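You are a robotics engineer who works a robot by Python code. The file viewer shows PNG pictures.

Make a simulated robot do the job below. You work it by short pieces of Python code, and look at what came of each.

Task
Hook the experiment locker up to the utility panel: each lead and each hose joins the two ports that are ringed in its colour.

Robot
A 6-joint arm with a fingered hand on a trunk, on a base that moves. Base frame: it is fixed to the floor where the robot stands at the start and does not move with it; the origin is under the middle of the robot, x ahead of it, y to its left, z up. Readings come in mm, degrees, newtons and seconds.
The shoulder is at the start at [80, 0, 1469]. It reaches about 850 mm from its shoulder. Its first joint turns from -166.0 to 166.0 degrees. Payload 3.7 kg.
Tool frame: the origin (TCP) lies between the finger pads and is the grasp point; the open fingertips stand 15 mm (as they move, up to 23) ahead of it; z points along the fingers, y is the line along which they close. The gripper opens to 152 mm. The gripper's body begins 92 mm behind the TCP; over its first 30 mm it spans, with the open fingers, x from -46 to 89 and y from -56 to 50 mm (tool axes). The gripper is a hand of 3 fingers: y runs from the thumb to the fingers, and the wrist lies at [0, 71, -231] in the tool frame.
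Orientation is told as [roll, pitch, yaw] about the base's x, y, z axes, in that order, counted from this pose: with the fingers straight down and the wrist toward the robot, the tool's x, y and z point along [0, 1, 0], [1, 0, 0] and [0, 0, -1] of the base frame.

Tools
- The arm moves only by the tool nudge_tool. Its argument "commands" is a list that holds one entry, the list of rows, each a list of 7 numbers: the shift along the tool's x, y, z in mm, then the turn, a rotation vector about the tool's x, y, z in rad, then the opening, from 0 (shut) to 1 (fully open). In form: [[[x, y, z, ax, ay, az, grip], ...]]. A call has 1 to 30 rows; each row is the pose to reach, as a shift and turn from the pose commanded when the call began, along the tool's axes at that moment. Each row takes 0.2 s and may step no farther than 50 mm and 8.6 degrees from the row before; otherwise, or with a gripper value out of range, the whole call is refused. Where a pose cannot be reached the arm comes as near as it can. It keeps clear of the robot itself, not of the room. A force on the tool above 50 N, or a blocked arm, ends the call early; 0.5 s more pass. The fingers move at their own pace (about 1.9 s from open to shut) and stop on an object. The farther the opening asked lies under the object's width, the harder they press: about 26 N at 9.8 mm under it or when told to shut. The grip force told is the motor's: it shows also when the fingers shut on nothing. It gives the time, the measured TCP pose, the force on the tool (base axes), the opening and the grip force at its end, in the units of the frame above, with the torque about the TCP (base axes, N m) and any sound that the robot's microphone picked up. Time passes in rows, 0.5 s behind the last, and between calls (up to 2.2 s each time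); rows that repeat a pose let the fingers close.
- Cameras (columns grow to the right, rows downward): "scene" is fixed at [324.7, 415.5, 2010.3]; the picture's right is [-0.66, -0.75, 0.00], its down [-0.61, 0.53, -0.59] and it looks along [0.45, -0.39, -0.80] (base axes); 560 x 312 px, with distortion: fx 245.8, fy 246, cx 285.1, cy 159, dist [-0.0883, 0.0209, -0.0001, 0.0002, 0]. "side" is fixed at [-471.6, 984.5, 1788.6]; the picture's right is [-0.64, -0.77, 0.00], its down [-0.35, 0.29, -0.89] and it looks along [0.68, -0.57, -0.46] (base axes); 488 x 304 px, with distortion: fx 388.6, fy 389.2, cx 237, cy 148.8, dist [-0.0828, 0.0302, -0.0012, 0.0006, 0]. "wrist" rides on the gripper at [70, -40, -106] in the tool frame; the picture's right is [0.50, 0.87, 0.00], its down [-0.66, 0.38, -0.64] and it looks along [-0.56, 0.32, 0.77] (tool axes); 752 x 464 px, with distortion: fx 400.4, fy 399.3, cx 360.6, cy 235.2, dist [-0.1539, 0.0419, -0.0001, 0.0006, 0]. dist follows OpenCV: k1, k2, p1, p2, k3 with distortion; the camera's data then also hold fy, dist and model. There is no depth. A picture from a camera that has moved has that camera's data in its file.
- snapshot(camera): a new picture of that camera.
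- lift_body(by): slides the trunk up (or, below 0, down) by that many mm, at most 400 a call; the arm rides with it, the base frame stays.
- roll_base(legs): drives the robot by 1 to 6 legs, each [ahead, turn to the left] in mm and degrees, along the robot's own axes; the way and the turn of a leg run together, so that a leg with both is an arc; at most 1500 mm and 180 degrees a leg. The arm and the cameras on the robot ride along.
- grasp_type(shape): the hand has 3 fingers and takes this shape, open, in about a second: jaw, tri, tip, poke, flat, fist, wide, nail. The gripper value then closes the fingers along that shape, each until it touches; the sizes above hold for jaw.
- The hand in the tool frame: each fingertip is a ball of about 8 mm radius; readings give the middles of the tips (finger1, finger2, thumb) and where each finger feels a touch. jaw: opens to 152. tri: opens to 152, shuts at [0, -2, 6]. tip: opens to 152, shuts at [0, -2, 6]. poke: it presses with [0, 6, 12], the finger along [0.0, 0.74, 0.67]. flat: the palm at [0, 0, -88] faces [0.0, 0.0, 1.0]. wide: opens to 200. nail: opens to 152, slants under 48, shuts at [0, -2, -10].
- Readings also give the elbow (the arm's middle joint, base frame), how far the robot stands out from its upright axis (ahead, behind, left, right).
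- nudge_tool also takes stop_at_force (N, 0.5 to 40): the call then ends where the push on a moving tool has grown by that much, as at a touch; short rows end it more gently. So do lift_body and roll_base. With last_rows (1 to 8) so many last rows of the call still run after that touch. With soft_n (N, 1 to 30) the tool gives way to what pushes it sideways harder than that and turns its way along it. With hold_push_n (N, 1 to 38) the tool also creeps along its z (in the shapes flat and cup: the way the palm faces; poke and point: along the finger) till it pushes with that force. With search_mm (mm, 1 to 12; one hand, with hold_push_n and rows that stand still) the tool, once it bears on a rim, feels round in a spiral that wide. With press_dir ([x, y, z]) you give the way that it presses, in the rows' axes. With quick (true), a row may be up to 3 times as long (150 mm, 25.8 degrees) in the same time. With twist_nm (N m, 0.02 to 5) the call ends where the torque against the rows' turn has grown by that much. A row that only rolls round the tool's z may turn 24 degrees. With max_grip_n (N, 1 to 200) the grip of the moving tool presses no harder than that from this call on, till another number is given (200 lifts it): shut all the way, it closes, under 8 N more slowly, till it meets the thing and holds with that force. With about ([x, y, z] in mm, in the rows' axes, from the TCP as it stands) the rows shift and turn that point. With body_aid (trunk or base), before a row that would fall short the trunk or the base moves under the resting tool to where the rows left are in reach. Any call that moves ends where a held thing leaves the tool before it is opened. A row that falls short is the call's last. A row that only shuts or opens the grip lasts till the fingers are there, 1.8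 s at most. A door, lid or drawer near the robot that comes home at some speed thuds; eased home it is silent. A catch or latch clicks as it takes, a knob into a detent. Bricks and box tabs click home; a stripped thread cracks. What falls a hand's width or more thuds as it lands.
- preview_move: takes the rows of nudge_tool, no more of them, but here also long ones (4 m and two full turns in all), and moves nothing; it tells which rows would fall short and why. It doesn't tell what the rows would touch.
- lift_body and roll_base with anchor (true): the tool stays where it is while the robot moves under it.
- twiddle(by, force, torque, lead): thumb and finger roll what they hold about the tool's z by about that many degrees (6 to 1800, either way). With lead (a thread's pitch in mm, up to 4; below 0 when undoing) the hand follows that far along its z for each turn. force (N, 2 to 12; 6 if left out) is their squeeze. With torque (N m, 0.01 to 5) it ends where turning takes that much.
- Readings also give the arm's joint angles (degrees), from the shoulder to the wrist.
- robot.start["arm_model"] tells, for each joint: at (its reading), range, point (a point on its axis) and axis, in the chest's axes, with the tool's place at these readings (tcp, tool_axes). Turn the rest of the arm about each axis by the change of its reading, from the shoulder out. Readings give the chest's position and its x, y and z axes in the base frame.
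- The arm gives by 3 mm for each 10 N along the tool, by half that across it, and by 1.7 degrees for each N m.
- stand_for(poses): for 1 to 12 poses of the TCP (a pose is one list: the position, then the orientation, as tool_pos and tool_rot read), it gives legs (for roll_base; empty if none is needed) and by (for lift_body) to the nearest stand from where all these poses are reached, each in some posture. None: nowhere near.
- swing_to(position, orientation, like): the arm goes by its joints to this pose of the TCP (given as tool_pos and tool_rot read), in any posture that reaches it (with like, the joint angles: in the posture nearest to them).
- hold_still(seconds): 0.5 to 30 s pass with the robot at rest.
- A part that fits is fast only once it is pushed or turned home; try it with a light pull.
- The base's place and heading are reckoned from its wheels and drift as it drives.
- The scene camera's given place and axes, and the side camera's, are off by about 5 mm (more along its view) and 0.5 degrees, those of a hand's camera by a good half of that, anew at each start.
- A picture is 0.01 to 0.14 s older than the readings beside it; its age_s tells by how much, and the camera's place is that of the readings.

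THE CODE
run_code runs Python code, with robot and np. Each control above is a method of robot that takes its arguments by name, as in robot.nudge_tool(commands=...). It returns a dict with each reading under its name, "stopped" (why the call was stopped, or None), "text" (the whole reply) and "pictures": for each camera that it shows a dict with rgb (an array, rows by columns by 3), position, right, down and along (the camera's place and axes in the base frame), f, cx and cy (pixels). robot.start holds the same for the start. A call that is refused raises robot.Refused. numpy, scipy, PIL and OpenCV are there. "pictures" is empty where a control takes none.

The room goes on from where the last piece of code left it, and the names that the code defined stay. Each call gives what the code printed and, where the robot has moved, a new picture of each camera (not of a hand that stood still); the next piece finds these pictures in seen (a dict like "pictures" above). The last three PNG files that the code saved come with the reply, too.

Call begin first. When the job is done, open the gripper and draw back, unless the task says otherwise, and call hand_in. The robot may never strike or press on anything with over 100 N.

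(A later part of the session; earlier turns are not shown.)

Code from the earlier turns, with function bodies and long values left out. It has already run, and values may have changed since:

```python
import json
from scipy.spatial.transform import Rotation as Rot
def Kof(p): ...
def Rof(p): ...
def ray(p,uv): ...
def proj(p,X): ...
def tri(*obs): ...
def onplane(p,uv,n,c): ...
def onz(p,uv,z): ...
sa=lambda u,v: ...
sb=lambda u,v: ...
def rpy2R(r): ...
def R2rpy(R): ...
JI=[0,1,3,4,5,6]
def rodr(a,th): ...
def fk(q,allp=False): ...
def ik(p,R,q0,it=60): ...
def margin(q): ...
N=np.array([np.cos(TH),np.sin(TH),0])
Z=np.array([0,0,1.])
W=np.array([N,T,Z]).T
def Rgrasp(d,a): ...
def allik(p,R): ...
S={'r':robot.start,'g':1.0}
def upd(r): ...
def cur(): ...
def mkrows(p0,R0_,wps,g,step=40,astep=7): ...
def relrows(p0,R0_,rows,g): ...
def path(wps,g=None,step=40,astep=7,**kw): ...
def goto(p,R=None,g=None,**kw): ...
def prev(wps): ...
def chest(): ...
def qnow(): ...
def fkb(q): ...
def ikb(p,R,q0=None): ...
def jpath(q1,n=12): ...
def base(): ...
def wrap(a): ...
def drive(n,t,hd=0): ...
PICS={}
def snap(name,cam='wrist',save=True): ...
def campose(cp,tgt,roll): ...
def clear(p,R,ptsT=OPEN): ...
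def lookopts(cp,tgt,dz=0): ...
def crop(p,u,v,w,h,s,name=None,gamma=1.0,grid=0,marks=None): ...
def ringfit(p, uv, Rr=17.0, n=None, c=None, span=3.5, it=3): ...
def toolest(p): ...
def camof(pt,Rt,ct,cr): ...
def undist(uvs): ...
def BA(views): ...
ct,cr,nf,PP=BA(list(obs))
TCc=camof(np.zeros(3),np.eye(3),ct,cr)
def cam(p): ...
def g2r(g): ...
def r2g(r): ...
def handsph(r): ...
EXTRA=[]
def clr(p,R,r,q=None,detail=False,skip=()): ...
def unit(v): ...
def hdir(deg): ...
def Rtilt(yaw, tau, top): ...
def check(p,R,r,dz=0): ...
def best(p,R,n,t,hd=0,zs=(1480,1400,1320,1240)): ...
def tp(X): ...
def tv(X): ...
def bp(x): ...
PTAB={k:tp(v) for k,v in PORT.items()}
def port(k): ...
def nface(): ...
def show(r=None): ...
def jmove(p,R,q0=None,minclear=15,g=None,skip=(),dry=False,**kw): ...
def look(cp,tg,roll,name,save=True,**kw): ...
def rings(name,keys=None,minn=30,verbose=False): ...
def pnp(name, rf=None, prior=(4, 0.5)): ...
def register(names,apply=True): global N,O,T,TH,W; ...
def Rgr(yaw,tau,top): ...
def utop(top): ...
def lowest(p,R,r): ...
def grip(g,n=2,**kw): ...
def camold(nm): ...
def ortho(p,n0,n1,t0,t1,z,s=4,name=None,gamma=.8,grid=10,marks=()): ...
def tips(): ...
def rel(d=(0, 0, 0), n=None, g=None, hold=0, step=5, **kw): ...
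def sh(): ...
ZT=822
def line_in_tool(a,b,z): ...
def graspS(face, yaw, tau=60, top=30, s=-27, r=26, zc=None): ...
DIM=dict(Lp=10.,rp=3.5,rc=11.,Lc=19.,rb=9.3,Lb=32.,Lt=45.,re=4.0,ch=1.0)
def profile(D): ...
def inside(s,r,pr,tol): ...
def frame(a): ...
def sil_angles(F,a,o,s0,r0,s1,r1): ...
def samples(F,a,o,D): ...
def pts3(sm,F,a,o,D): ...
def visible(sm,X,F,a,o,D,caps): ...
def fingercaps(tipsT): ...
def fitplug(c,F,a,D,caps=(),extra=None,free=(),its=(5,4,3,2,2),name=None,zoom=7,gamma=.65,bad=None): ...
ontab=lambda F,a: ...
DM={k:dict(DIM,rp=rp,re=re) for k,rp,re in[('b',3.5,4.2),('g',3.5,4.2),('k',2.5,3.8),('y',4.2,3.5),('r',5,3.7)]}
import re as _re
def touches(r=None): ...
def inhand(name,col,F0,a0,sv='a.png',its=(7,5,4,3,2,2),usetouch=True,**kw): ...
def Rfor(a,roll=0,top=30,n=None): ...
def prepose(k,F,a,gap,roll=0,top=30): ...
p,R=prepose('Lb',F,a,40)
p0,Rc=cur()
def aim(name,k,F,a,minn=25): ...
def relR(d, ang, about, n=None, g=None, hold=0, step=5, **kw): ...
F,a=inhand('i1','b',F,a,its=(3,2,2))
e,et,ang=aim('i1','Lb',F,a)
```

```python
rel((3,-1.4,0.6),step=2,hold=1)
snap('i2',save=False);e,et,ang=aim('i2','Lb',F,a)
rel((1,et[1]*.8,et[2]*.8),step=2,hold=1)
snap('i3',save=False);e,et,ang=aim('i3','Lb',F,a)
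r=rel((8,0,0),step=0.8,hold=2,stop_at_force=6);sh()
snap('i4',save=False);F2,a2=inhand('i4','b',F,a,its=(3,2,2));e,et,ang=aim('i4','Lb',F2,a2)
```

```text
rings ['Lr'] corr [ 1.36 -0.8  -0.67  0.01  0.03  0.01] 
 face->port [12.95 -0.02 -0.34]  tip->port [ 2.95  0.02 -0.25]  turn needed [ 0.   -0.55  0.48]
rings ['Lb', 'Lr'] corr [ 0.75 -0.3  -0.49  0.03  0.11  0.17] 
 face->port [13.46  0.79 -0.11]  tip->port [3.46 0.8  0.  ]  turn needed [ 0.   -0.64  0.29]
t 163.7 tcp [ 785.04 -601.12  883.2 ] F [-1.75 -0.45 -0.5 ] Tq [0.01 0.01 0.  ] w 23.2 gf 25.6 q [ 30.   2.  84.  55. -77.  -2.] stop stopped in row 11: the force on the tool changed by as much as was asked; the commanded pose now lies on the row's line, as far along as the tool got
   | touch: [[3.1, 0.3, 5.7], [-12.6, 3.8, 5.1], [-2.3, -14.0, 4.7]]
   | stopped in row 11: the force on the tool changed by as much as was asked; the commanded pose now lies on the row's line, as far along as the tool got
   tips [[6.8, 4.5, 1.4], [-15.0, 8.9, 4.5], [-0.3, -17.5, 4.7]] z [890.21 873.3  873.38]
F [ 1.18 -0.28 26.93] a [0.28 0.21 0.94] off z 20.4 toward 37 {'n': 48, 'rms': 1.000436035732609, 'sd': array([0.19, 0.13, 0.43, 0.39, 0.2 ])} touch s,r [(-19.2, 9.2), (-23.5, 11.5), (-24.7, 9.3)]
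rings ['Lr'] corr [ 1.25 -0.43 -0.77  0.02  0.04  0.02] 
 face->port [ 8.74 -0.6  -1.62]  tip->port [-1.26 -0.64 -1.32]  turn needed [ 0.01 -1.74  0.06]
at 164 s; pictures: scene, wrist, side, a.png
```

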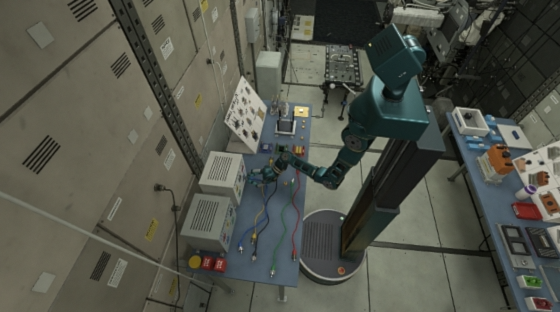

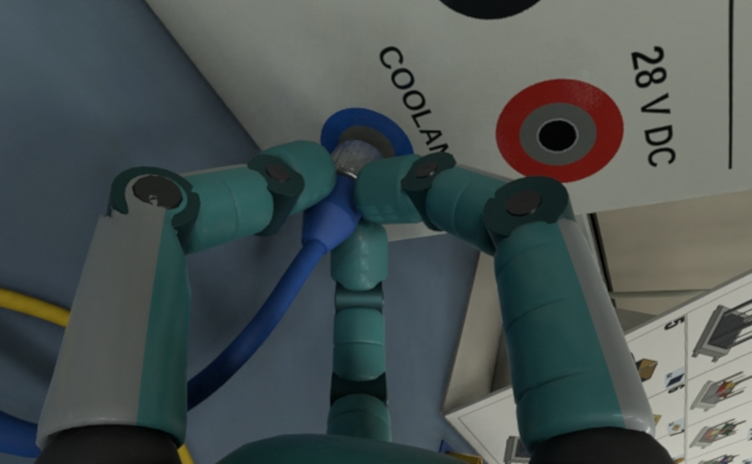

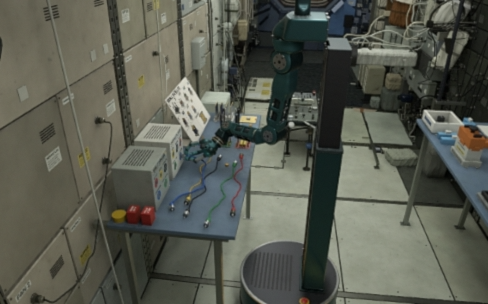

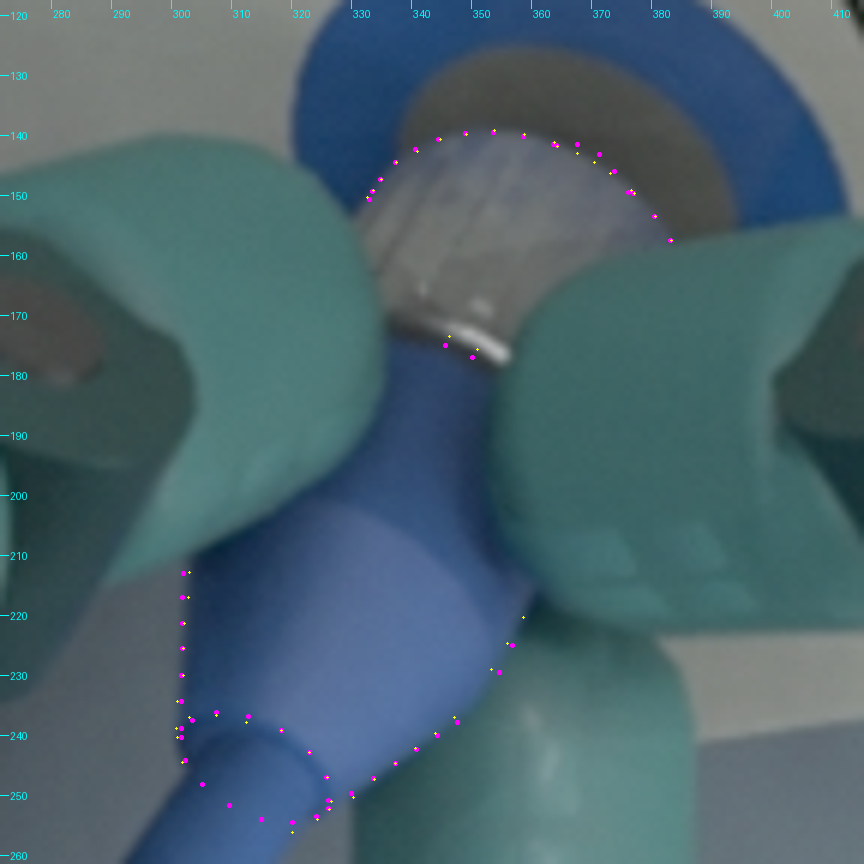

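```python
F,a=F2,a2
rel((-0.5,-0.4,-1.3),hold=1);sh()
def push(Nf,search=None,n=10,**kw):
    R=cur()[1];d=[float(x) for x in R.T@nface()];k=dict(hold_push_n=Nf,press_dir=d,**kw)
    if search:k['search_mm']=search
    return upd(robot.nudge_tool(commands=[[[0,0,0,0,0,0,float(S['g'])]]*n],**k))
push(10,search=3);sh()
snap('i5',save=False);F2,a2=inhand('i5','b',F,a,its=(4,3,2,2));e,et,ang=aim('i5','Lb',F2,a2)
```

```text
t 164.7 tcp [ 784.72 -601.64  881.1 ] F [-2.1   2.01  1.  ] Tq [0.01 0.01 0.07] w 23.8 gf 18.5 q [ 30.   2.  84.  55. -77.  -3.] stop None
   | touch: [[1.9, -0.3, 4.0], [-11.8, 3.7, 5.0], [-2.8, -13.8, 4.7]]
   tips [[7.4, 3.7, 1.9], [-15.4, 8.8, 4.6], [0.5, -18.7, 5.6]] z [888.05 870.79 871.06]
t 181.9 tcp [ 788.78 -602.04  882.1 ] F [-7.7  -1.57  1.9 ] Tq [-0.   -0.05 -0.08] w 25.4 gf 26.4 q [ 29.   3.  83.  55. -76.  -2.] stop None
   | mean force: [-4.37, -3.25, 0.47]
   | touch: [[4.1, 1.4, 8.1], [-11.6, 4.0, 3.4], [-1.9, -13.7, 3.7]]
   | the tool went since the first touch: [2.2, 2.9, -0.7]
   tips [[7.3, 4.2, -0.3], [-15.0, 7.6, 4.3], [-0.1, -17.4, 5.7]] z [890.   871.66 872.13]
F [ 2.17 -0.01 26.03] a [0.33 0.23 0.92] off z 23.5 toward 35 {'n': 42, 'rms': 0.8746500856429545, 'sd': array([0.19, 0.13, 0.44, 0.48, 0.23])} touch s,r [(-15.5, 9.3), (-24.3, 11.2), (-24.9, 9.0)]
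rings ['Lr'] corr [ 0.69  0.24 -1.4   0.03  0.04  0.03] 
 face->port [ 5.51 -0.57 -1.06]  tip->port [-4.49 -0.65 -1.23]  turn needed [-0.    0.95 -0.25]
at 182 s; pictures: scene, wrist, side, a.png
```

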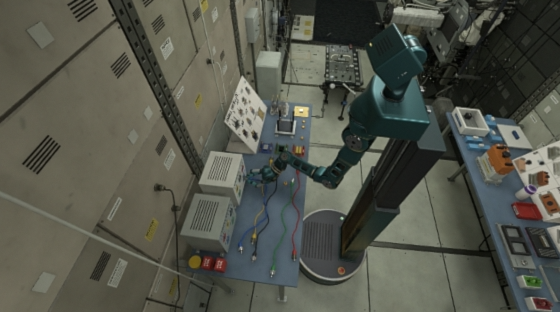

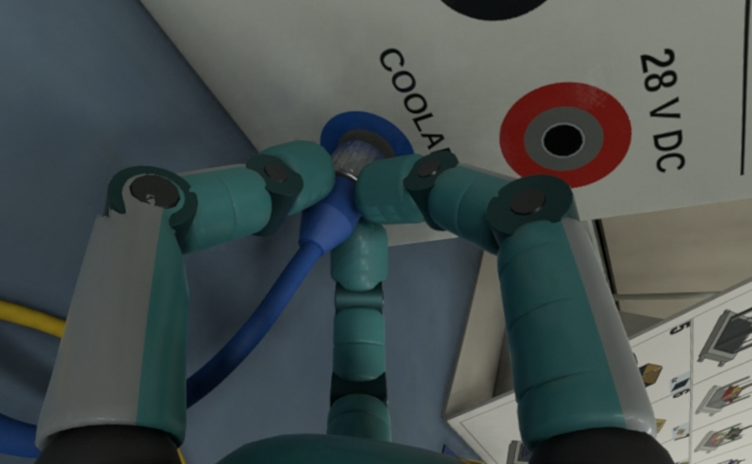

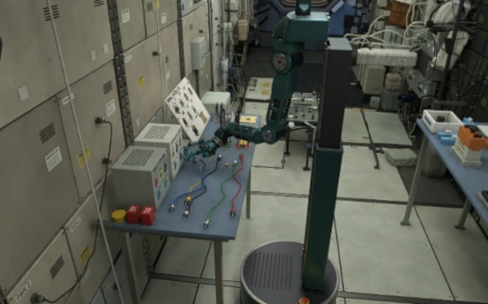

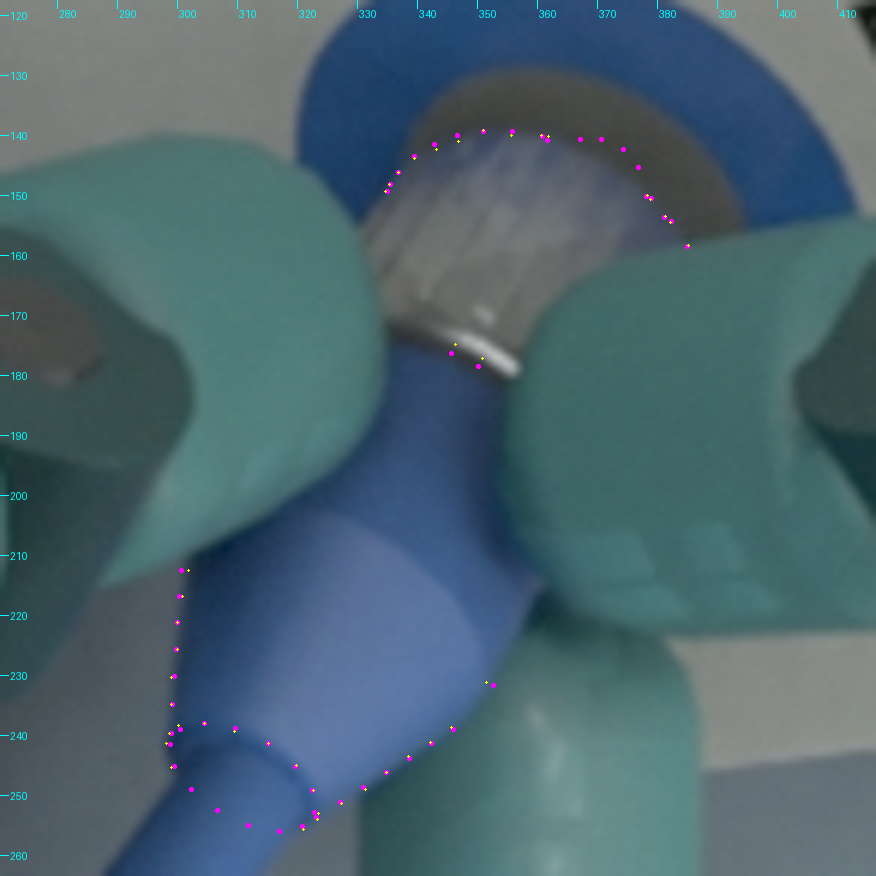

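```python
F,a=F2,a2
push(16,n=12,soft_n=2);sh()
snap('i6',save=False);F2,a2=inhand('i6','b',F,a,its=(4,3,2,2));e,et,ang=aim('i6','Lb',F2,a2)
```

```text
t 184.4 tcp [ 797.05 -600.59  884.2 ] F [-14.24  -1.23   2.  ] Tq [ 0.02  0.06 -0.02] w 24.6 gf 25.8 q [ 28.   4.  82.  54. -76.  -1.] stop None
   | mean force: [-8.73, -9.37, 2.59]
   | touch: [[2.2, -0.2, 6.9], [-11.8, 4.7, 5.2], [-1.7, -13.8, 4.0]]
   | heard: snap
   tips [[5.0, 3.3, -0.7], [-15.0, 7.6, 4.3], [-0.2, -18.7, 4.9]] z [889.97 873.73 873.91]
F [ 1.83 -1.47 25.11] a [0.33 0.21 0.92] off z 23.3 toward 32 {'n': 43, 'rms': 0.8894724971329858, 'sd': array([0.16, 0.15, 0.4 , 0.45, 0.25])} touch s,r [(-16.3, 8.1), (-21.5, 12.5), (-23.2, 8.6)]
rings ['Lr'] corr [-0.13 -0.52 -0.79  0.01  0.03 -0.03] 
 face->port [ 0.88 -2.25 -2.95]  tip->port [-9.12 -2.52 -3.01]  turn needed [-0.    0.37 -1.32]
at 185 s; pictures: scene, wrist, side, a.png
```

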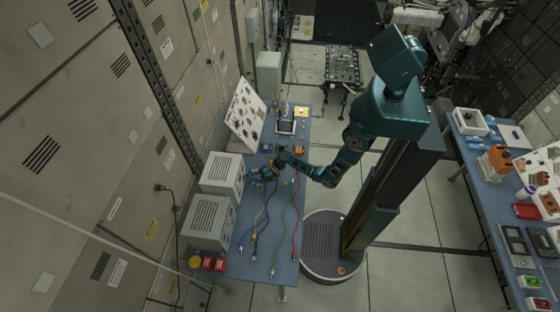

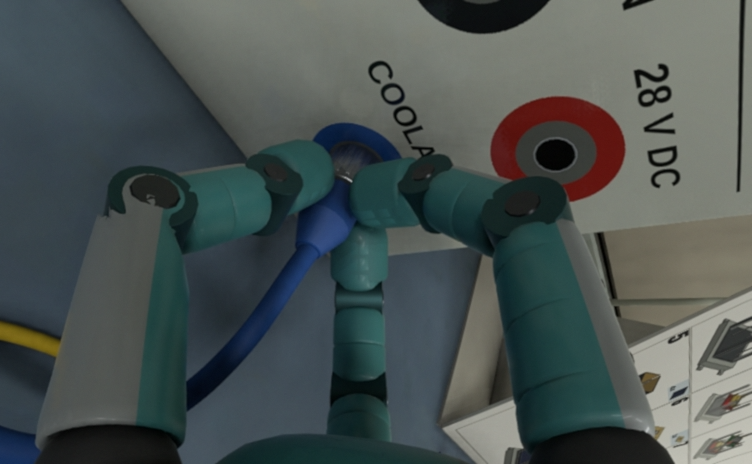

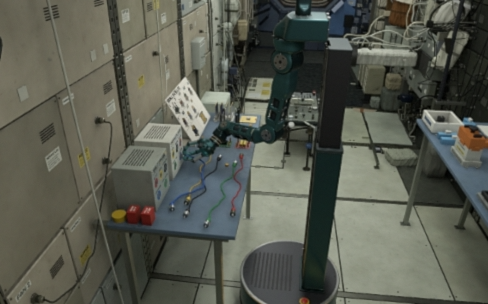

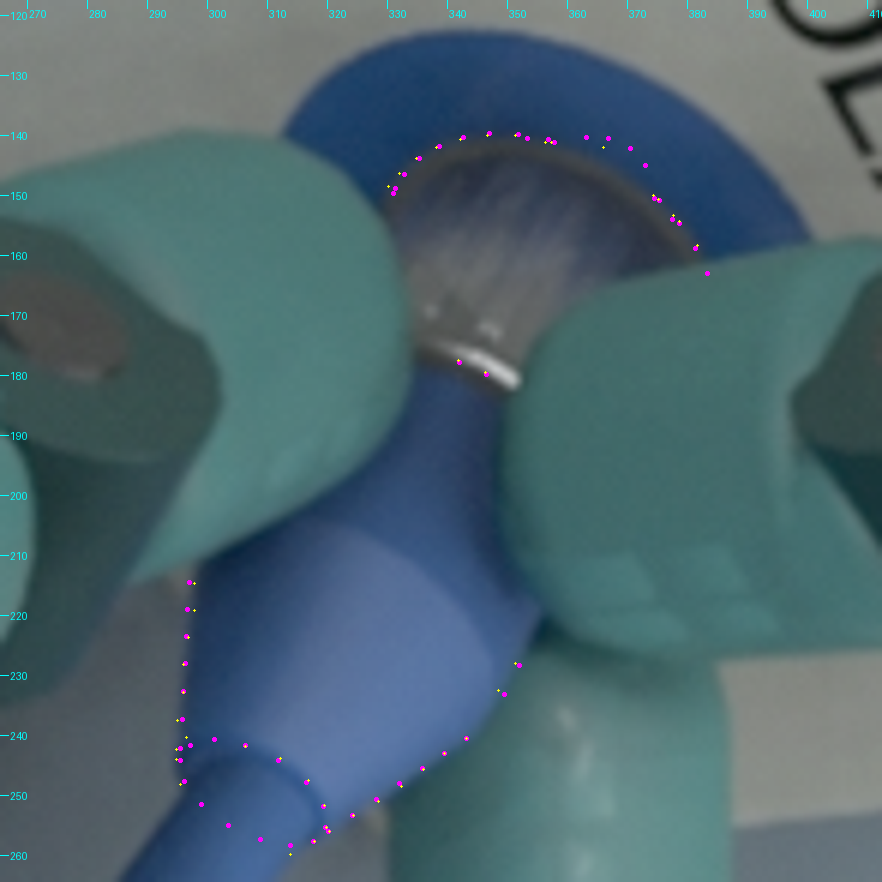

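```python
def mf():
    for l in S['r']['text'].split('\n'):
        if l.startswith('mean force'): return tv(json.loads(l.split(':')[1]))
    return tv(S['r']['contact_force'])
def pulltest(target=4.0,maxd=12):
    d=0
    while d<maxd:
        f=mf()[0];st=float(np.clip((target+0.5-f)*0.3,0.6,2.5));rel((-st,0,0),hold=3);d+=st
        print('  back',round(d,1),'F',mf(),'tcp',tp(S['r']['tool_pos']),[l for l in S['r']['text'].split('\n') if l.startswith(('heard','stopped'))])
        if mf()[0]>=target:return True
    return False
print(pulltest())
snap('i7',save=False);crop(PICS['i7'],350,190,130,150,6,'a.png',0.6,10)
```

```text
back 2.5 F [-9.81 -0.5   1.  ] tcp [ 796.84 -600.67  884.1 ] []
  back 5.0 F [-6.57  0.72  0.4 ] tcp [ 796.64 -600.75  884.2 ] []
  back 7.5 F [-1.72  1.99 -0.18] tcp [ 793.84 -601.48  885.1 ] []
  back 9.4 F [0.88 1.3  0.12] tcp [ 793.28 -601.51  885.1 ] []
  back 10.5 F [3.01 1.21 0.14] tcp [ 793.49 -601.57  884.  ] []
  back 11.1 F [3.41 1.4  1.41] tcp [ 793.43 -601.64  883.9 ] []
  back 11.7 F [5.22 1.7  1.92] tcp [ 793.29 -601.65  883.9 ] []
True
at 191 s; pictures: scene, wrist, side, a.png
```

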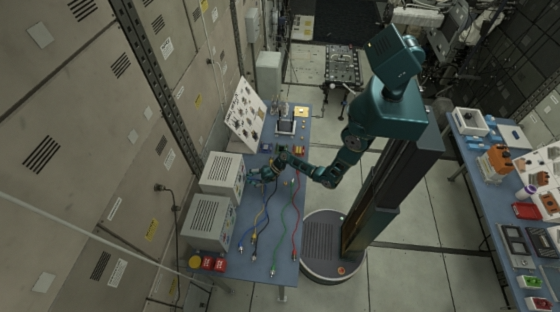

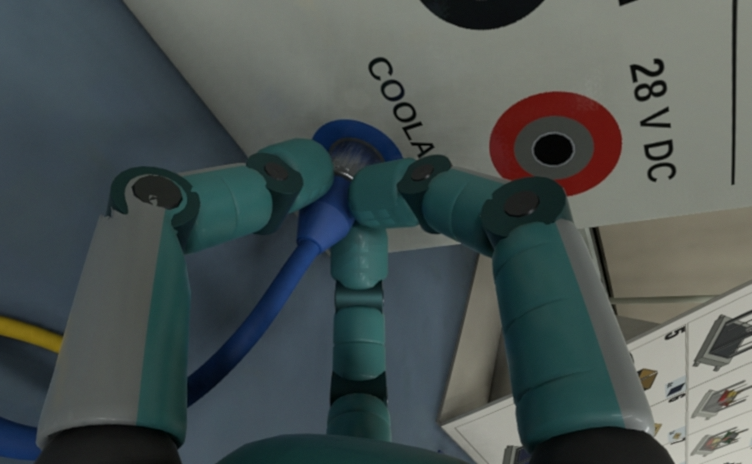

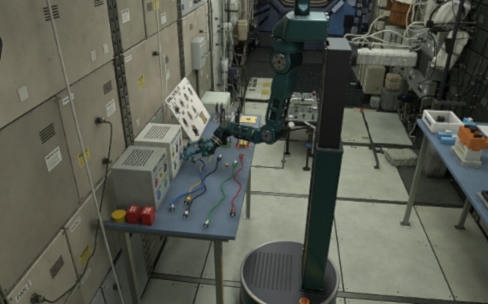

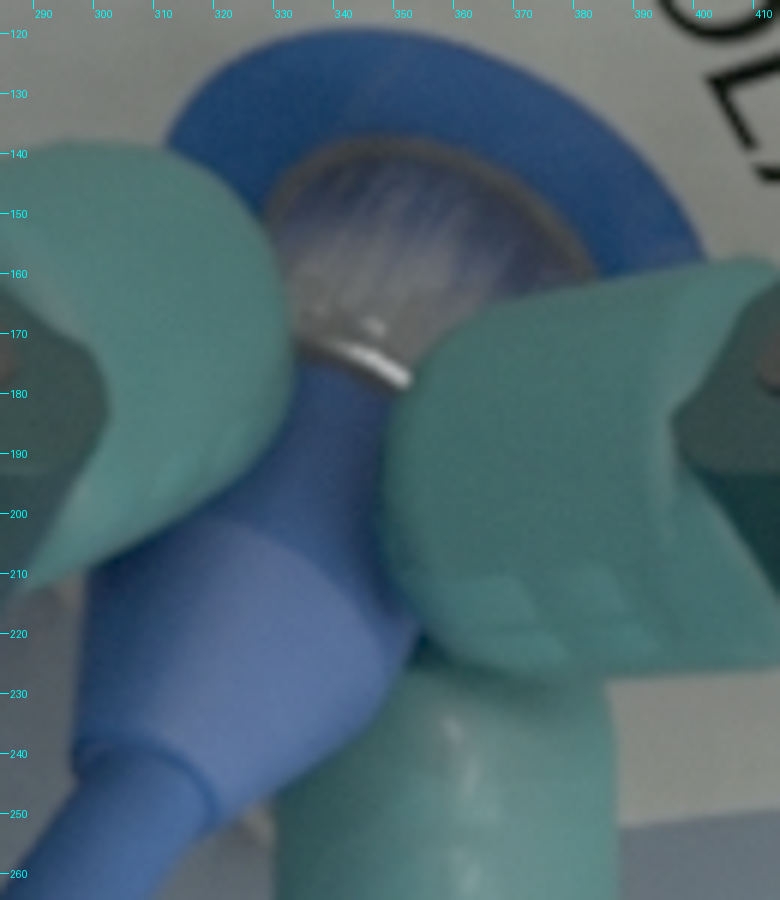

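```python
rel((2.5,0,0),hold=1);print(mf())
grip(r2g(32),3);sh()
r=rel((-20,0,12),step=5,stop_at_force=5);show()
r=rel((-45,0,50),step=12,stop_at_force=5);show()
snap('j0',save=True)
rel((-20,0,60),step=20)
grip(1.0,2)
look((600,-400,1130),(700,-400,832),-30,'j1',minclear=20)
```

```text
[2.49 1.13 2.3 ]
t 193.2 tcp [ 793.38 -602.    882.8 ] F [-0.48 -0.24 -0.5 ] Tq [-0.02  0.04 -0.05] w 48.0 gf 0.1 q [ 29.   3.  83.  55. -77.  -2.] stop None
   | mean force: [0.26, 0.66, 1.13]
   tips [[27.7, 16.4, 5.8], [-28.2, 15.8, 6.4], [0.2, -31.9, 5.7]] z [910.3  864.49 866.64]
t 194.6 tcp [ 774.   -602.52  895.9 ] F [-0.56 -0.17 -0.6 ] Tq [0.01 0.01 0.  ] w 48.0 gf 0.0 q [ 31.   0.  89.  54. -80.  -0.] stop None
t 197.8 tcp [ 729.05 -600.44  945.9 ] F [-0.05 -0.36  0.  ] Tq [-0.    0.01  0.  ] w 48.1 gf 0.1 q [ 36.  -7. 107.  54. -91.   6.] stop None
t 203.3 tcp [ 658.77 -412.25 1004.3 ] F [-0.42 -0.17  0.3 ] Tq [ 0.01  0.01 -0.02] w 151.1 gf 0.2 q [  9. -21. 130.  68. -77.  56.] stop None
   | out of reach, approached as far as the arm can: row 9 (row 9: the arm would meet the robot's body; short by 19.0 mm and 4.0 degrees)
at 203 s; pictures: scene, wrist, side, j0.png, j1.png
```

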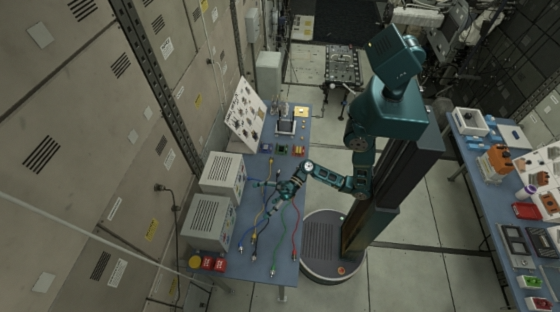

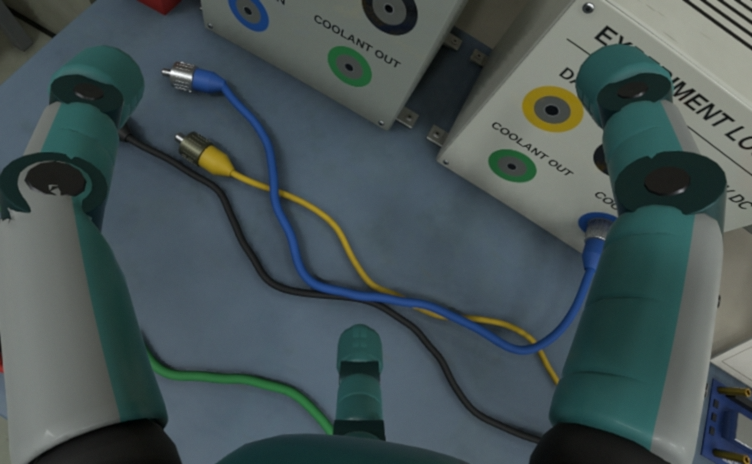

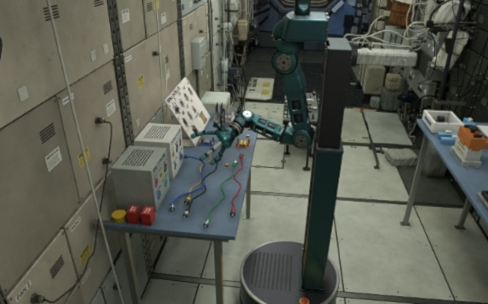

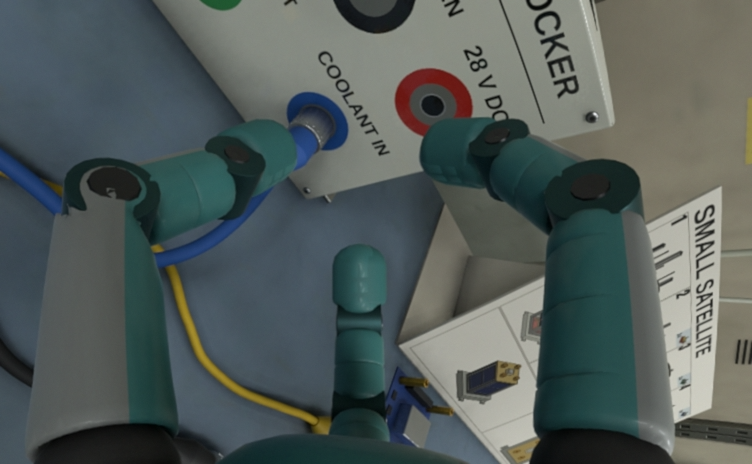

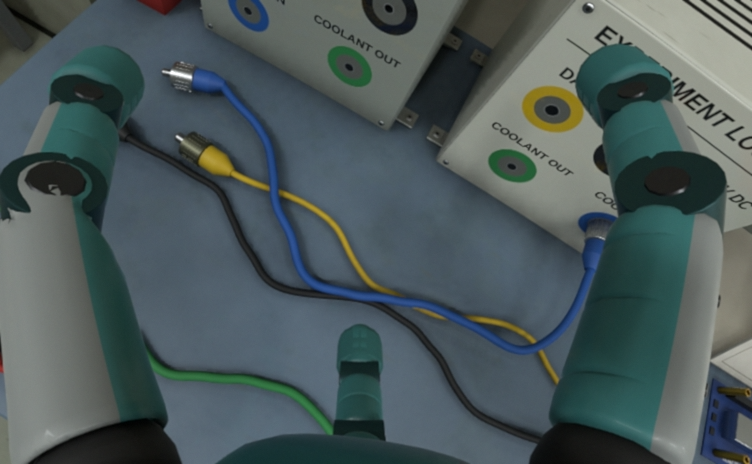

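```python
ortho('j1',560,840,-660,-140,830,2,'a.png',grid=20)
def tabfit(name,col,f,yaw,sv=None,its=(6,4,3,2,2)):
    c=cam(name);p,R=PICS[name]['tool'];caps=[(p+R@x,r) for x,r in fingercaps(PICS[name]['tips'])]
    F,a,D,info=fitplug(c,bp([*f,832.3]),hdir(yaw),DM[col],caps=caps,extra=lambda F,a:np.array([(F[2]-832.3)/.3,a[2]/.03]),name=sv,its=its)
    x=tp(F);d=tv(a);yw=np.degrees(np.arctan2(d[1],d[0]));print(col,x,round(yw,1),'pitch',round(np.degrees(np.arcsin(d[2])),1),info['n'],round(info['rms'],2));return x[:2],yw
def fromclicks(name,tip,end,z=832.3):
    c=cam(name);A=tp(onz(c,tip,z));B=tp(onz(c,end,z));d=unit(A-B);print('len',np.linalg.norm(A-B));m=(A+B)/2+d*17
    return m[:2],np.degrees(np.arctan2(d[1],d[0]))
f,yw=fromclicks('j1',(163,72),(224,86));BL=tabfit('j1','b',f,yw,'b.png')
f,yw=fromclicks('j1',(177,136),(233,172));YL=tabfit('j1','y',f,yw)
```

```text
len 53.40513314140432
b [ 754.45 -220.93  832.33] 108.4 pitch -2.2 99 0.97
len 54.817196448953354
y [ 707.89 -269.55  831.93] 87.3 pitch 0.4 106 0.85
at 203 s; pictures: a.png, b.png
```

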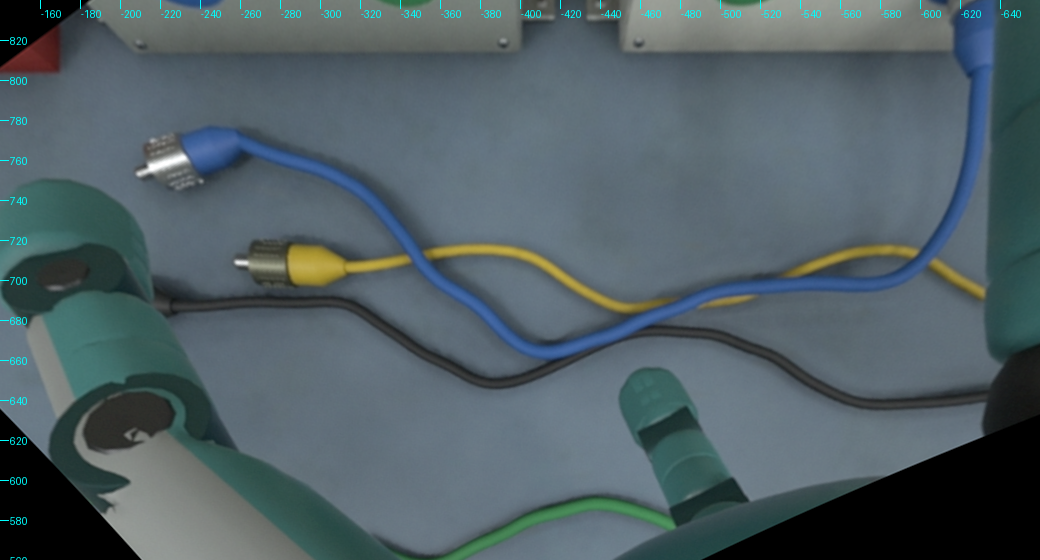

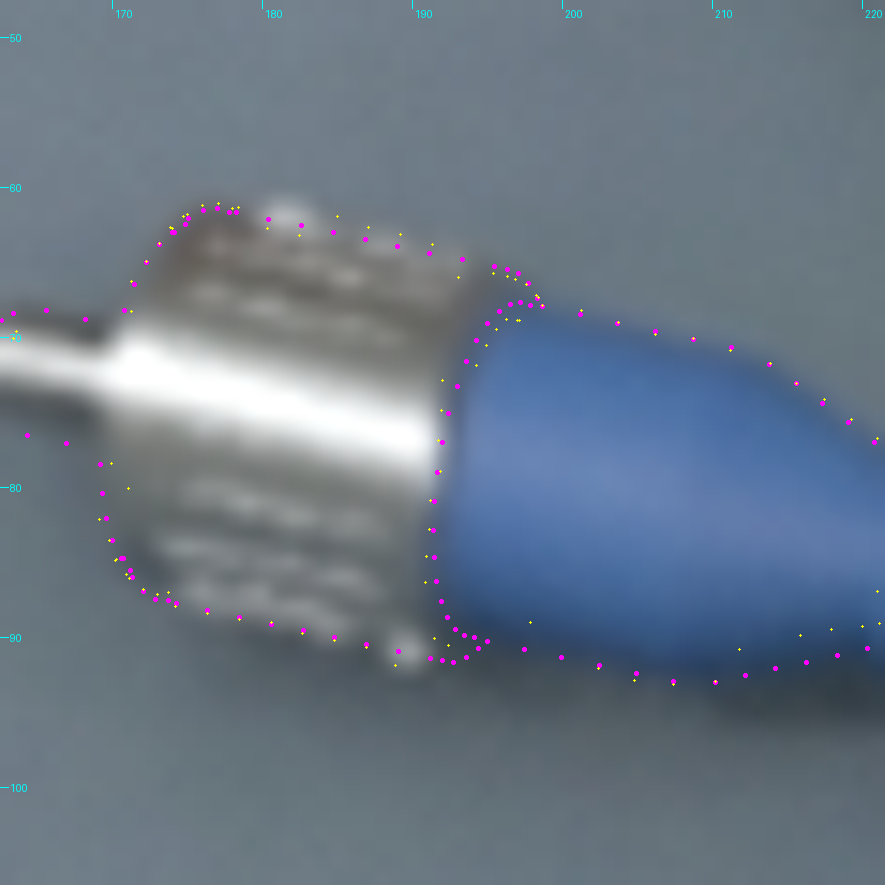

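```python
def graspV(face,yaw,single,side,tau=5,s=-21,r=29):
    # upright grasp across the plug; 'single' finger (tool angle) stands on side (+1 left / -1 right of the plug's direction); hand leans toward the robot by tau
    R=Rtilt(yaw+90*side,0,single);ax=hdir(yaw);lean=np.sign(np.cross(ax,Z)@(-N))
    R=Rot.from_rotvec(ax*np.radians(tau)*lean).as_matrix()@R
    c=bp([face[0],face[1],832])+ax*s;p=c-R@(5*utop(single)+[0,0,6]);p=p+Z*(ZT-1-lowest(p,R,r));return p,R
def bestq(p,R,dz=0):
    c,Rc=chest();s=allik(Rc.T@(p-c-dz*Z),Rc.T@R);s=[q for q in s if q[1]>-19]
    return (lambda q:(round(margin(q)),np.round(q[JI]).astype(int).tolist()))(max(s,key=margin)) if s else None
for single in (30,150,270):
  for side in (1,-1):
    p,R=graspV(*BL,single,side,tau=7);p2,R2=graspV((650,-255),60,single,side,tau=7)
    print(single,side,clr(p,R,29,detail=True,skip=('table',)),bestq(p,R),bestq(p2,R2))
for yw in (45,60):print(bestq(*graspS((650,-255),yw)),bestq(*graspS((650,-255),yw,top=270,tau=55)))
```

```text
30 1 {'util': (5.9, 21), 'locks': (22.7, 12)} (40, [-42, 35, 48, -44, -75, -86]) None
30 -1 {'util': (4.9, 3)} (28, [-26, 44, 32, 35, -87, 59]) (39, [-34, 8, 93, 28, -76, 121])
150 1 {'util': (-21.0, 43), 'locks': (22.7, 21)} (55, [-27, 27, 62, 35, -60, 116]) (6, [-44, 4, 96, -16, -59, -166])
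150 -1 {'util': (4.9, 12)} None None
270 1 {'util': (-4.5, 47), 'locks': (22.7, 3)} None (5, [-33, 21, 75, 31, -110, 69])
270 -1 {'util': (-9.7, 44)} (16, [-36, 21, 71, -17, -48, -156]) (26, [-53, 13, 84, -47, -89, -100])
(39, [-19, -10, 95, 48, -76, 6]) (21, [-30, -16, 84, -31, 31, -151])
(22, [-11, -2, 88, 48, -93, -9]) (51, [-13, -10, 79, 113, -54, 59])
at 203 s; pictures: none, as the robot has not moved
```

```python
def addplug(k):
    for s,r in((9,11),(25,10),(38,6)): EXTRA.append((k,PTAB[k]-[s,0,0],r))
addplug('Lb')
p,R=graspV(*BL,30,-1,tau=8,r=28);PG,RG_=p,R;print(clr(p,R,28,ikb(p,R,np.array([-26,44,0,32,35,-87,59.]))[0],True))
grip(r2g(28),2)
jmove(p+70*Z-45*N,R,minclear=20);sh()
goto(p+40*Z-10*N,R,step=15);sh()
snap('k0',save=False);BL=tabfit('k0','b',*BL,'a.png')
```

```text
{'table': (-1.0, 17), 'util': (6.0, 3)}
t 209.0 tcp [ 710.57 -241.28  905.4 ] F [0.16 0.93 0.3 ] Tq [0.01 0.01 0.  ] w 40.5 gf 0.1 q [ -29.   30.   73.   38. -107.   77.] stop None
   tips [[24.1, 13.2, 5.8], [-23.4, 14.2, 5.8], [0.5, -28.1, 5.3]] z [903.59 897.72 898.26]
t 210.3 tcp [ 746.31 -243.45  878.6 ] F [-0.51  0.18  0.3 ] Tq [-0.02  0.04  0.02] w 40.5 gf 0.0 q [-27.  37.  54.  36. -99.  68.] stop None
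   tips [[24.1, 13.2, 5.8], [-23.4, 14.2, 5.8], [0.5, -28.1, 5.3]] z [876.62 871.08 871.45]
b [ 753.95 -220.93  832.31] 116.6 pitch 1.8 29 1.03
at 210 s; pictures: scene, wrist, side, a.png
```

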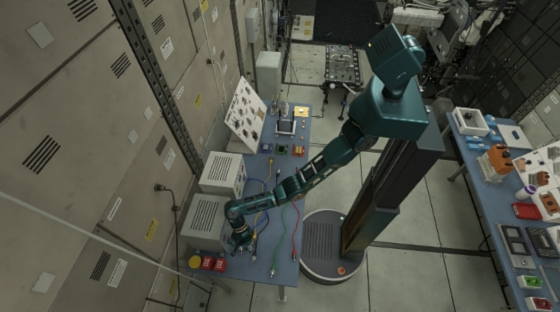

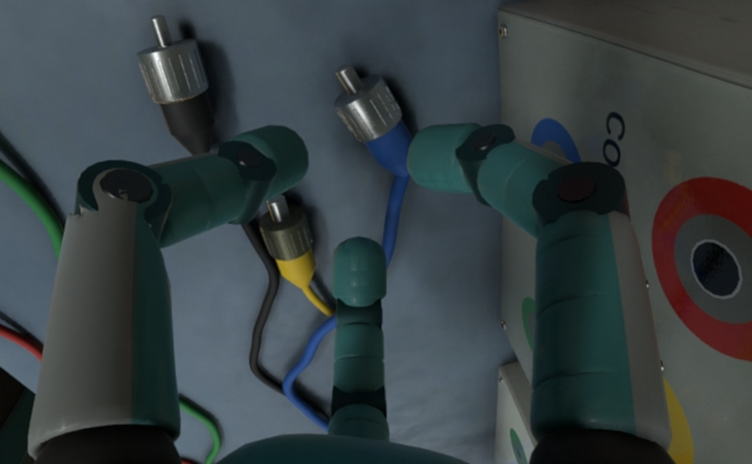

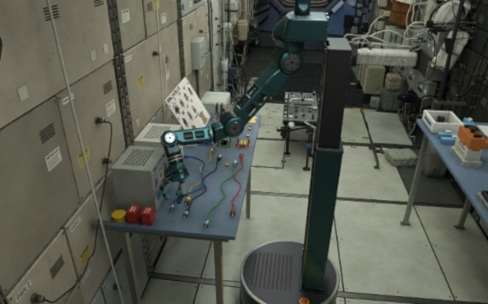

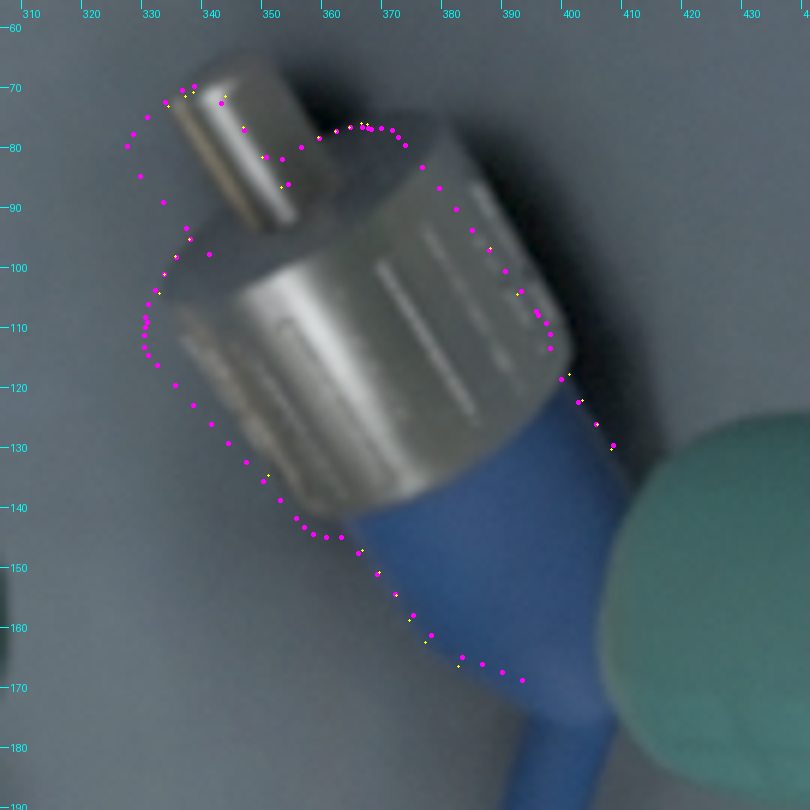

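```python
def tabfit(name,col,f,yaw,sv=None,its=(5,3,2,2),multi=True):
    c=cam(name);p,R=PICS[name]['tool'];caps=[(p+R@x,r) for x,r in fingercaps(PICS[name]['tips'])];ex=lambda F,a:np.array([(F[2]-832.3)/.3,a[2]/.03]);best_=None
    for dx,dy,da in ([(0,0,0),(2,0,0),(-2,0,0),(0,2,0),(0,-2,0),(0,0,6),(0,0,-6)] if multi else [(0,0,0)]):
        try:F,a,D,info=fitplug(c,bp([f[0]+dx,f[1]+dy,832.3]),hdir(yaw+da),DM[col],caps=caps,extra=ex,its=its)
        except Exception:continue
        sc=info['n']*(1.6-info['rms'])
        if best_ is None or sc>best_[0]:best_=(sc,F,a)
    F,a,D,info=fitplug(c,best_[1],best_[2],DM[col],caps=caps,extra=ex,name=sv,its=(2,))
    x=tp(F);d=tv(a);yw=np.degrees(np.arctan2(d[1],d[0]));print(col,x,round(yw,1),'pitch',round(np.degrees(np.arcsin(d[2])),1),info['n'],round(info['rms'],2));return x[:2],yw
BL=tabfit('k0','b',*fromclicks('k0',(343,70),(404,178)),'a.png')
p,R=graspV(*BL,30,-1,tau=8,r=28);print(clr(p,R,28,detail=True))
r=goto(p+6*Z,R,step=4,stop_at_force=5);sh()
if not r['stopped']:
    goto(p-1.5*Z,R,step=1.2,stop_at_force=6);sh()
```

```text
len 55.976240766470305
b [ 756.6  -219.1   832.67] 109.9 pitch -1.9 76 0.72
{'table': (-1.0, 17), 'util': (3.7, 3)}
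t 212.6 tcp [ 757.66 -241.25  843.8 ] F [ 0.23 -0.34  0.1 ] Tq [-0.02  0.03  0.01] w 40.5 gf 0.0 q [-26.  44.  32.  35. -88.  58.] stop None
   tips [[24.1, 13.2, 5.8], [-23.4, 14.2, 5.8], [0.5, -28.1, 5.3]] z [841.91 836.2  836.65]
t 215.1 tcp [ 759.69 -240.79  839.1 ] F [-1.06  0.01 -0.3 ] Tq [-0.02 -0.02  0.01] w 38.5 gf 0.1 q [-26.  46.  28.  35. -86.  57.] stop stopped in row 8: the force on the tool changed by as much as was asked; the commanded pose now lies on the row's line, as far along as the tool got
   | stopped in row 8: the force on the tool changed by as much as was asked; the commanded pose now lies on the row's line, as far along as the tool got
   tips [[24.1, 13.2, 5.8], [-25.3, 13.2, 7.2], [-0.9, -29.3, 6.3]] z [837.21 829.82 830.71]
at 215 s; pictures: scene, wrist, side, a.png
```

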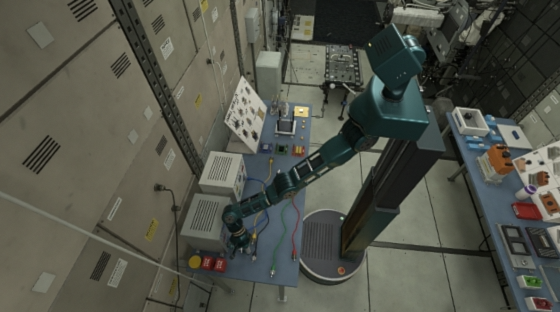

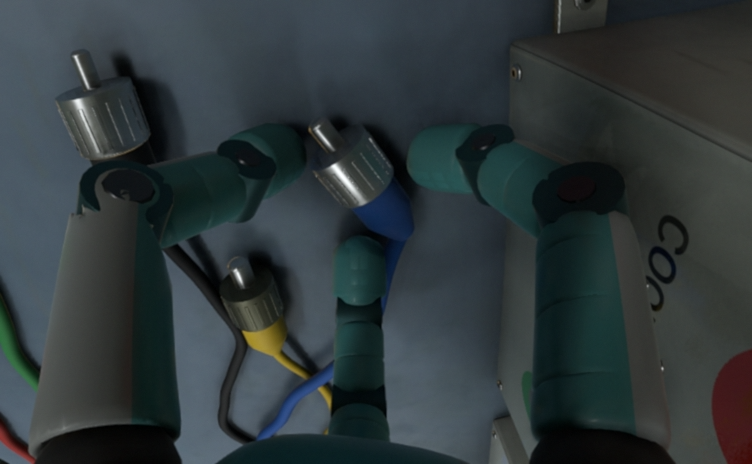

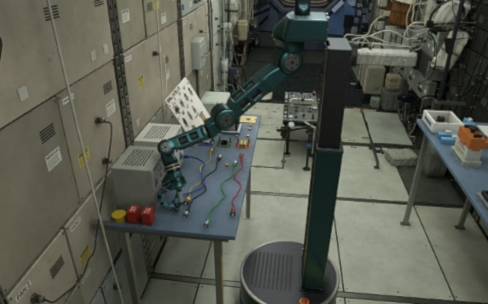

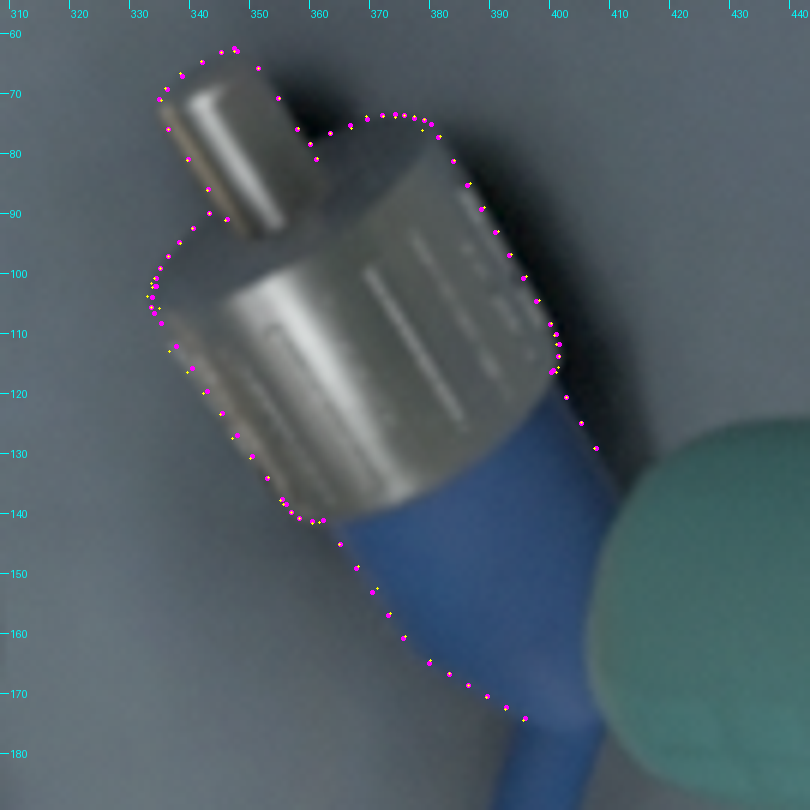

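```python
rel((0,0,-2),g=r2g(24),hold=2);sh()
rel((0,0,-1.5),g=r2g(21),hold=2);sh()
rel((0,0,0),g=r2g(17),hold=2);sh()
r=rel((-2,0,12),step=2.5,hold=2);sh()
```

```text
t 216.3 tcp [ 758.5  -241.06  838.8 ] F [-1.98 -0.11  2.  ] Tq [-0.02 -0.01  0.01] w 31.6 gf 4.6 q [-26.  46.  28.  35. -85.  56.] stop None
   | mean force: [-0.26, -0.42, 1.64]
   | touch: [[13.7, 9.5, 6.4], [-9.1, 10.9, 6.6], [1.9, -15.6, 7.3]]
   tips [[19.8, 11.0, 5.1], [-15.0, 8.8, 4.2], [0.2, -21.1, 4.6]] z [836.92 833.43 832.8 ]
t 217.4 tcp [ 758.93 -241.04  838.8 ] F [-1.39 -0.5   4.7 ] Tq [-0.04 -0.   -0.01] w 31.0 gf 13.5 q [-26.  46.  26.  35. -84.  56.] stop None
   | mean force: [-0.8, -0.98, 4.2]
   | touch: [[14.6, 9.7, 5.9], [-8.4, 9.7, 8.4], [2.2, -15.1, 6.1]]
   tips [[19.8, 11.0, 5.1], [-13.8, 8.0, 3.8], [0.3, -20.3, 3.6]] z [836.96 833.89 833.86]
t 218.5 tcp [ 758.99 -240.83  838.3 ] F [-0.92  0.02  3.9 ] Tq [-0.   -0.05 -0.02] w 30.4 gf 25.3 q [-26.  46.  26.  35. -84.  56.] stop None
   | mean force: [-0.81, -0.89, 3.48]
   | touch: [[15.0, 9.7, 6.2], [-5.9, 8.8, 9.6], [2.1, -11.7, 4.8]]
   tips [[21.4, 10.7, 3.9], [-10.9, 6.0, 2.2], [-0.8, -17.1, 2.8]] z [837.79 835.22 834.24]
t 220.4 tcp [ 756.61 -242.73  847.3 ] F [-0.03  0.56 -0.5 ] Tq [-0.02 -0.04  0.  ] w 27.8 gf 24.2 q [-26.  42.  36.  35. -90.  60.] stop None
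   | mean force: [0.0, 0.09, -0.35]
   | touch: [[12.2, 10.5, 7.2], [-9.1, 10.0, 10.3], [1.7, -11.8, 5.8]]
   tips [[17.6, 9.8, 2.9], [-12.7, 7.8, 4.2], [-0.3, -14.1, 2.4]] z [847.2  842.15 843.93]
at 220 s; pictures: scene, wrist, side
```

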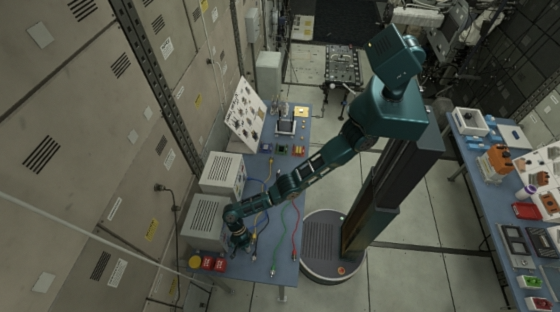

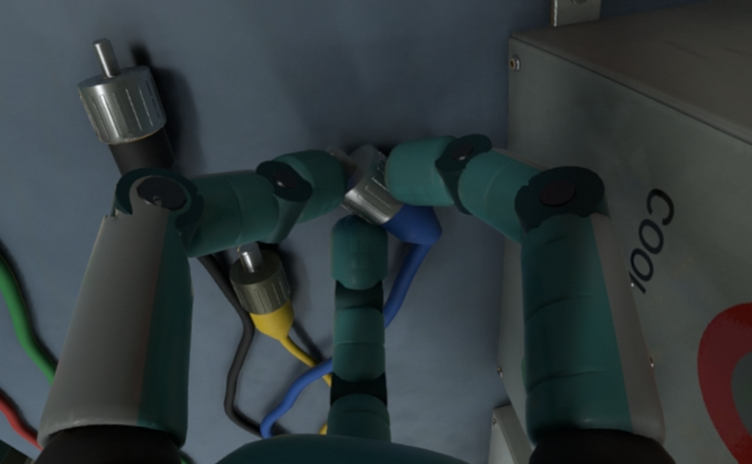

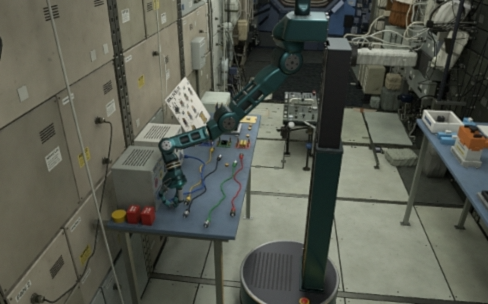

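```python
def inhandM(name,col,F0,a0,sv='a.png',spread=3,ang=8,n=12,usetouch=True,tw=1.0):
    c=dict(TCc);c['rgb']=PICS[name]['rgb'];tc=touches();caps=fingercaps(S['r']['fingertips']);rng=np.random.default_rng(0);best_=None
    ex=(lambda F,a:np.array([(np.linalg.norm(np.cross(t-F,a))-9.7)/tw for t in tc])) if usetouch and tc else None
    for i in range(n):
        a1=unit(unit(a0)+(rng.normal(size=3)*np.radians(ang) if i else 0));piv=np.array(F0)-24*unit(a0);F1=piv+24*a1+(rng.normal(size=3)*spread*.6 if i else 0)
        try:F,a,D,info=fitplug(c,F1,a1,DM[col],caps=caps,extra=ex,its=(7,5,3,2,2))
        except Exception:continue
        sc=info['n']*(1.7-info['rms'])
        if best_ is None or sc>best_[0]:best_=(sc,F,a)
    return inhand(name,col,best_[1],best_[2],sv=sv,its=(2,2),usetouch=usetouch)
snap('k1',save=False)
F,a=inhandM('k1','b',[2,-3,10],[-0.05,-0.95,0.3],usetouch=False,n=20,ang=12)
p,R=cur();print(tp(p+R@F),tv(R@a))
```

```text
F [ 6.08 -6.94  9.19] a [ 0.24 -0.97 -0.03] off z 91.8 toward -76 {'n': 41, 'rms': 0.6708992937371389, 'sd': array([0.38, 0.16, 0.87, 0.99, 0.2 ])} touch s,r [(-15.4, 10.4), (-20.1, 10.7), (3.8, 6.3)]
[ 756.38 -233.17  838.45] [-0.59  0.81 -0.01]
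at 220 s; pictures: a.png
```

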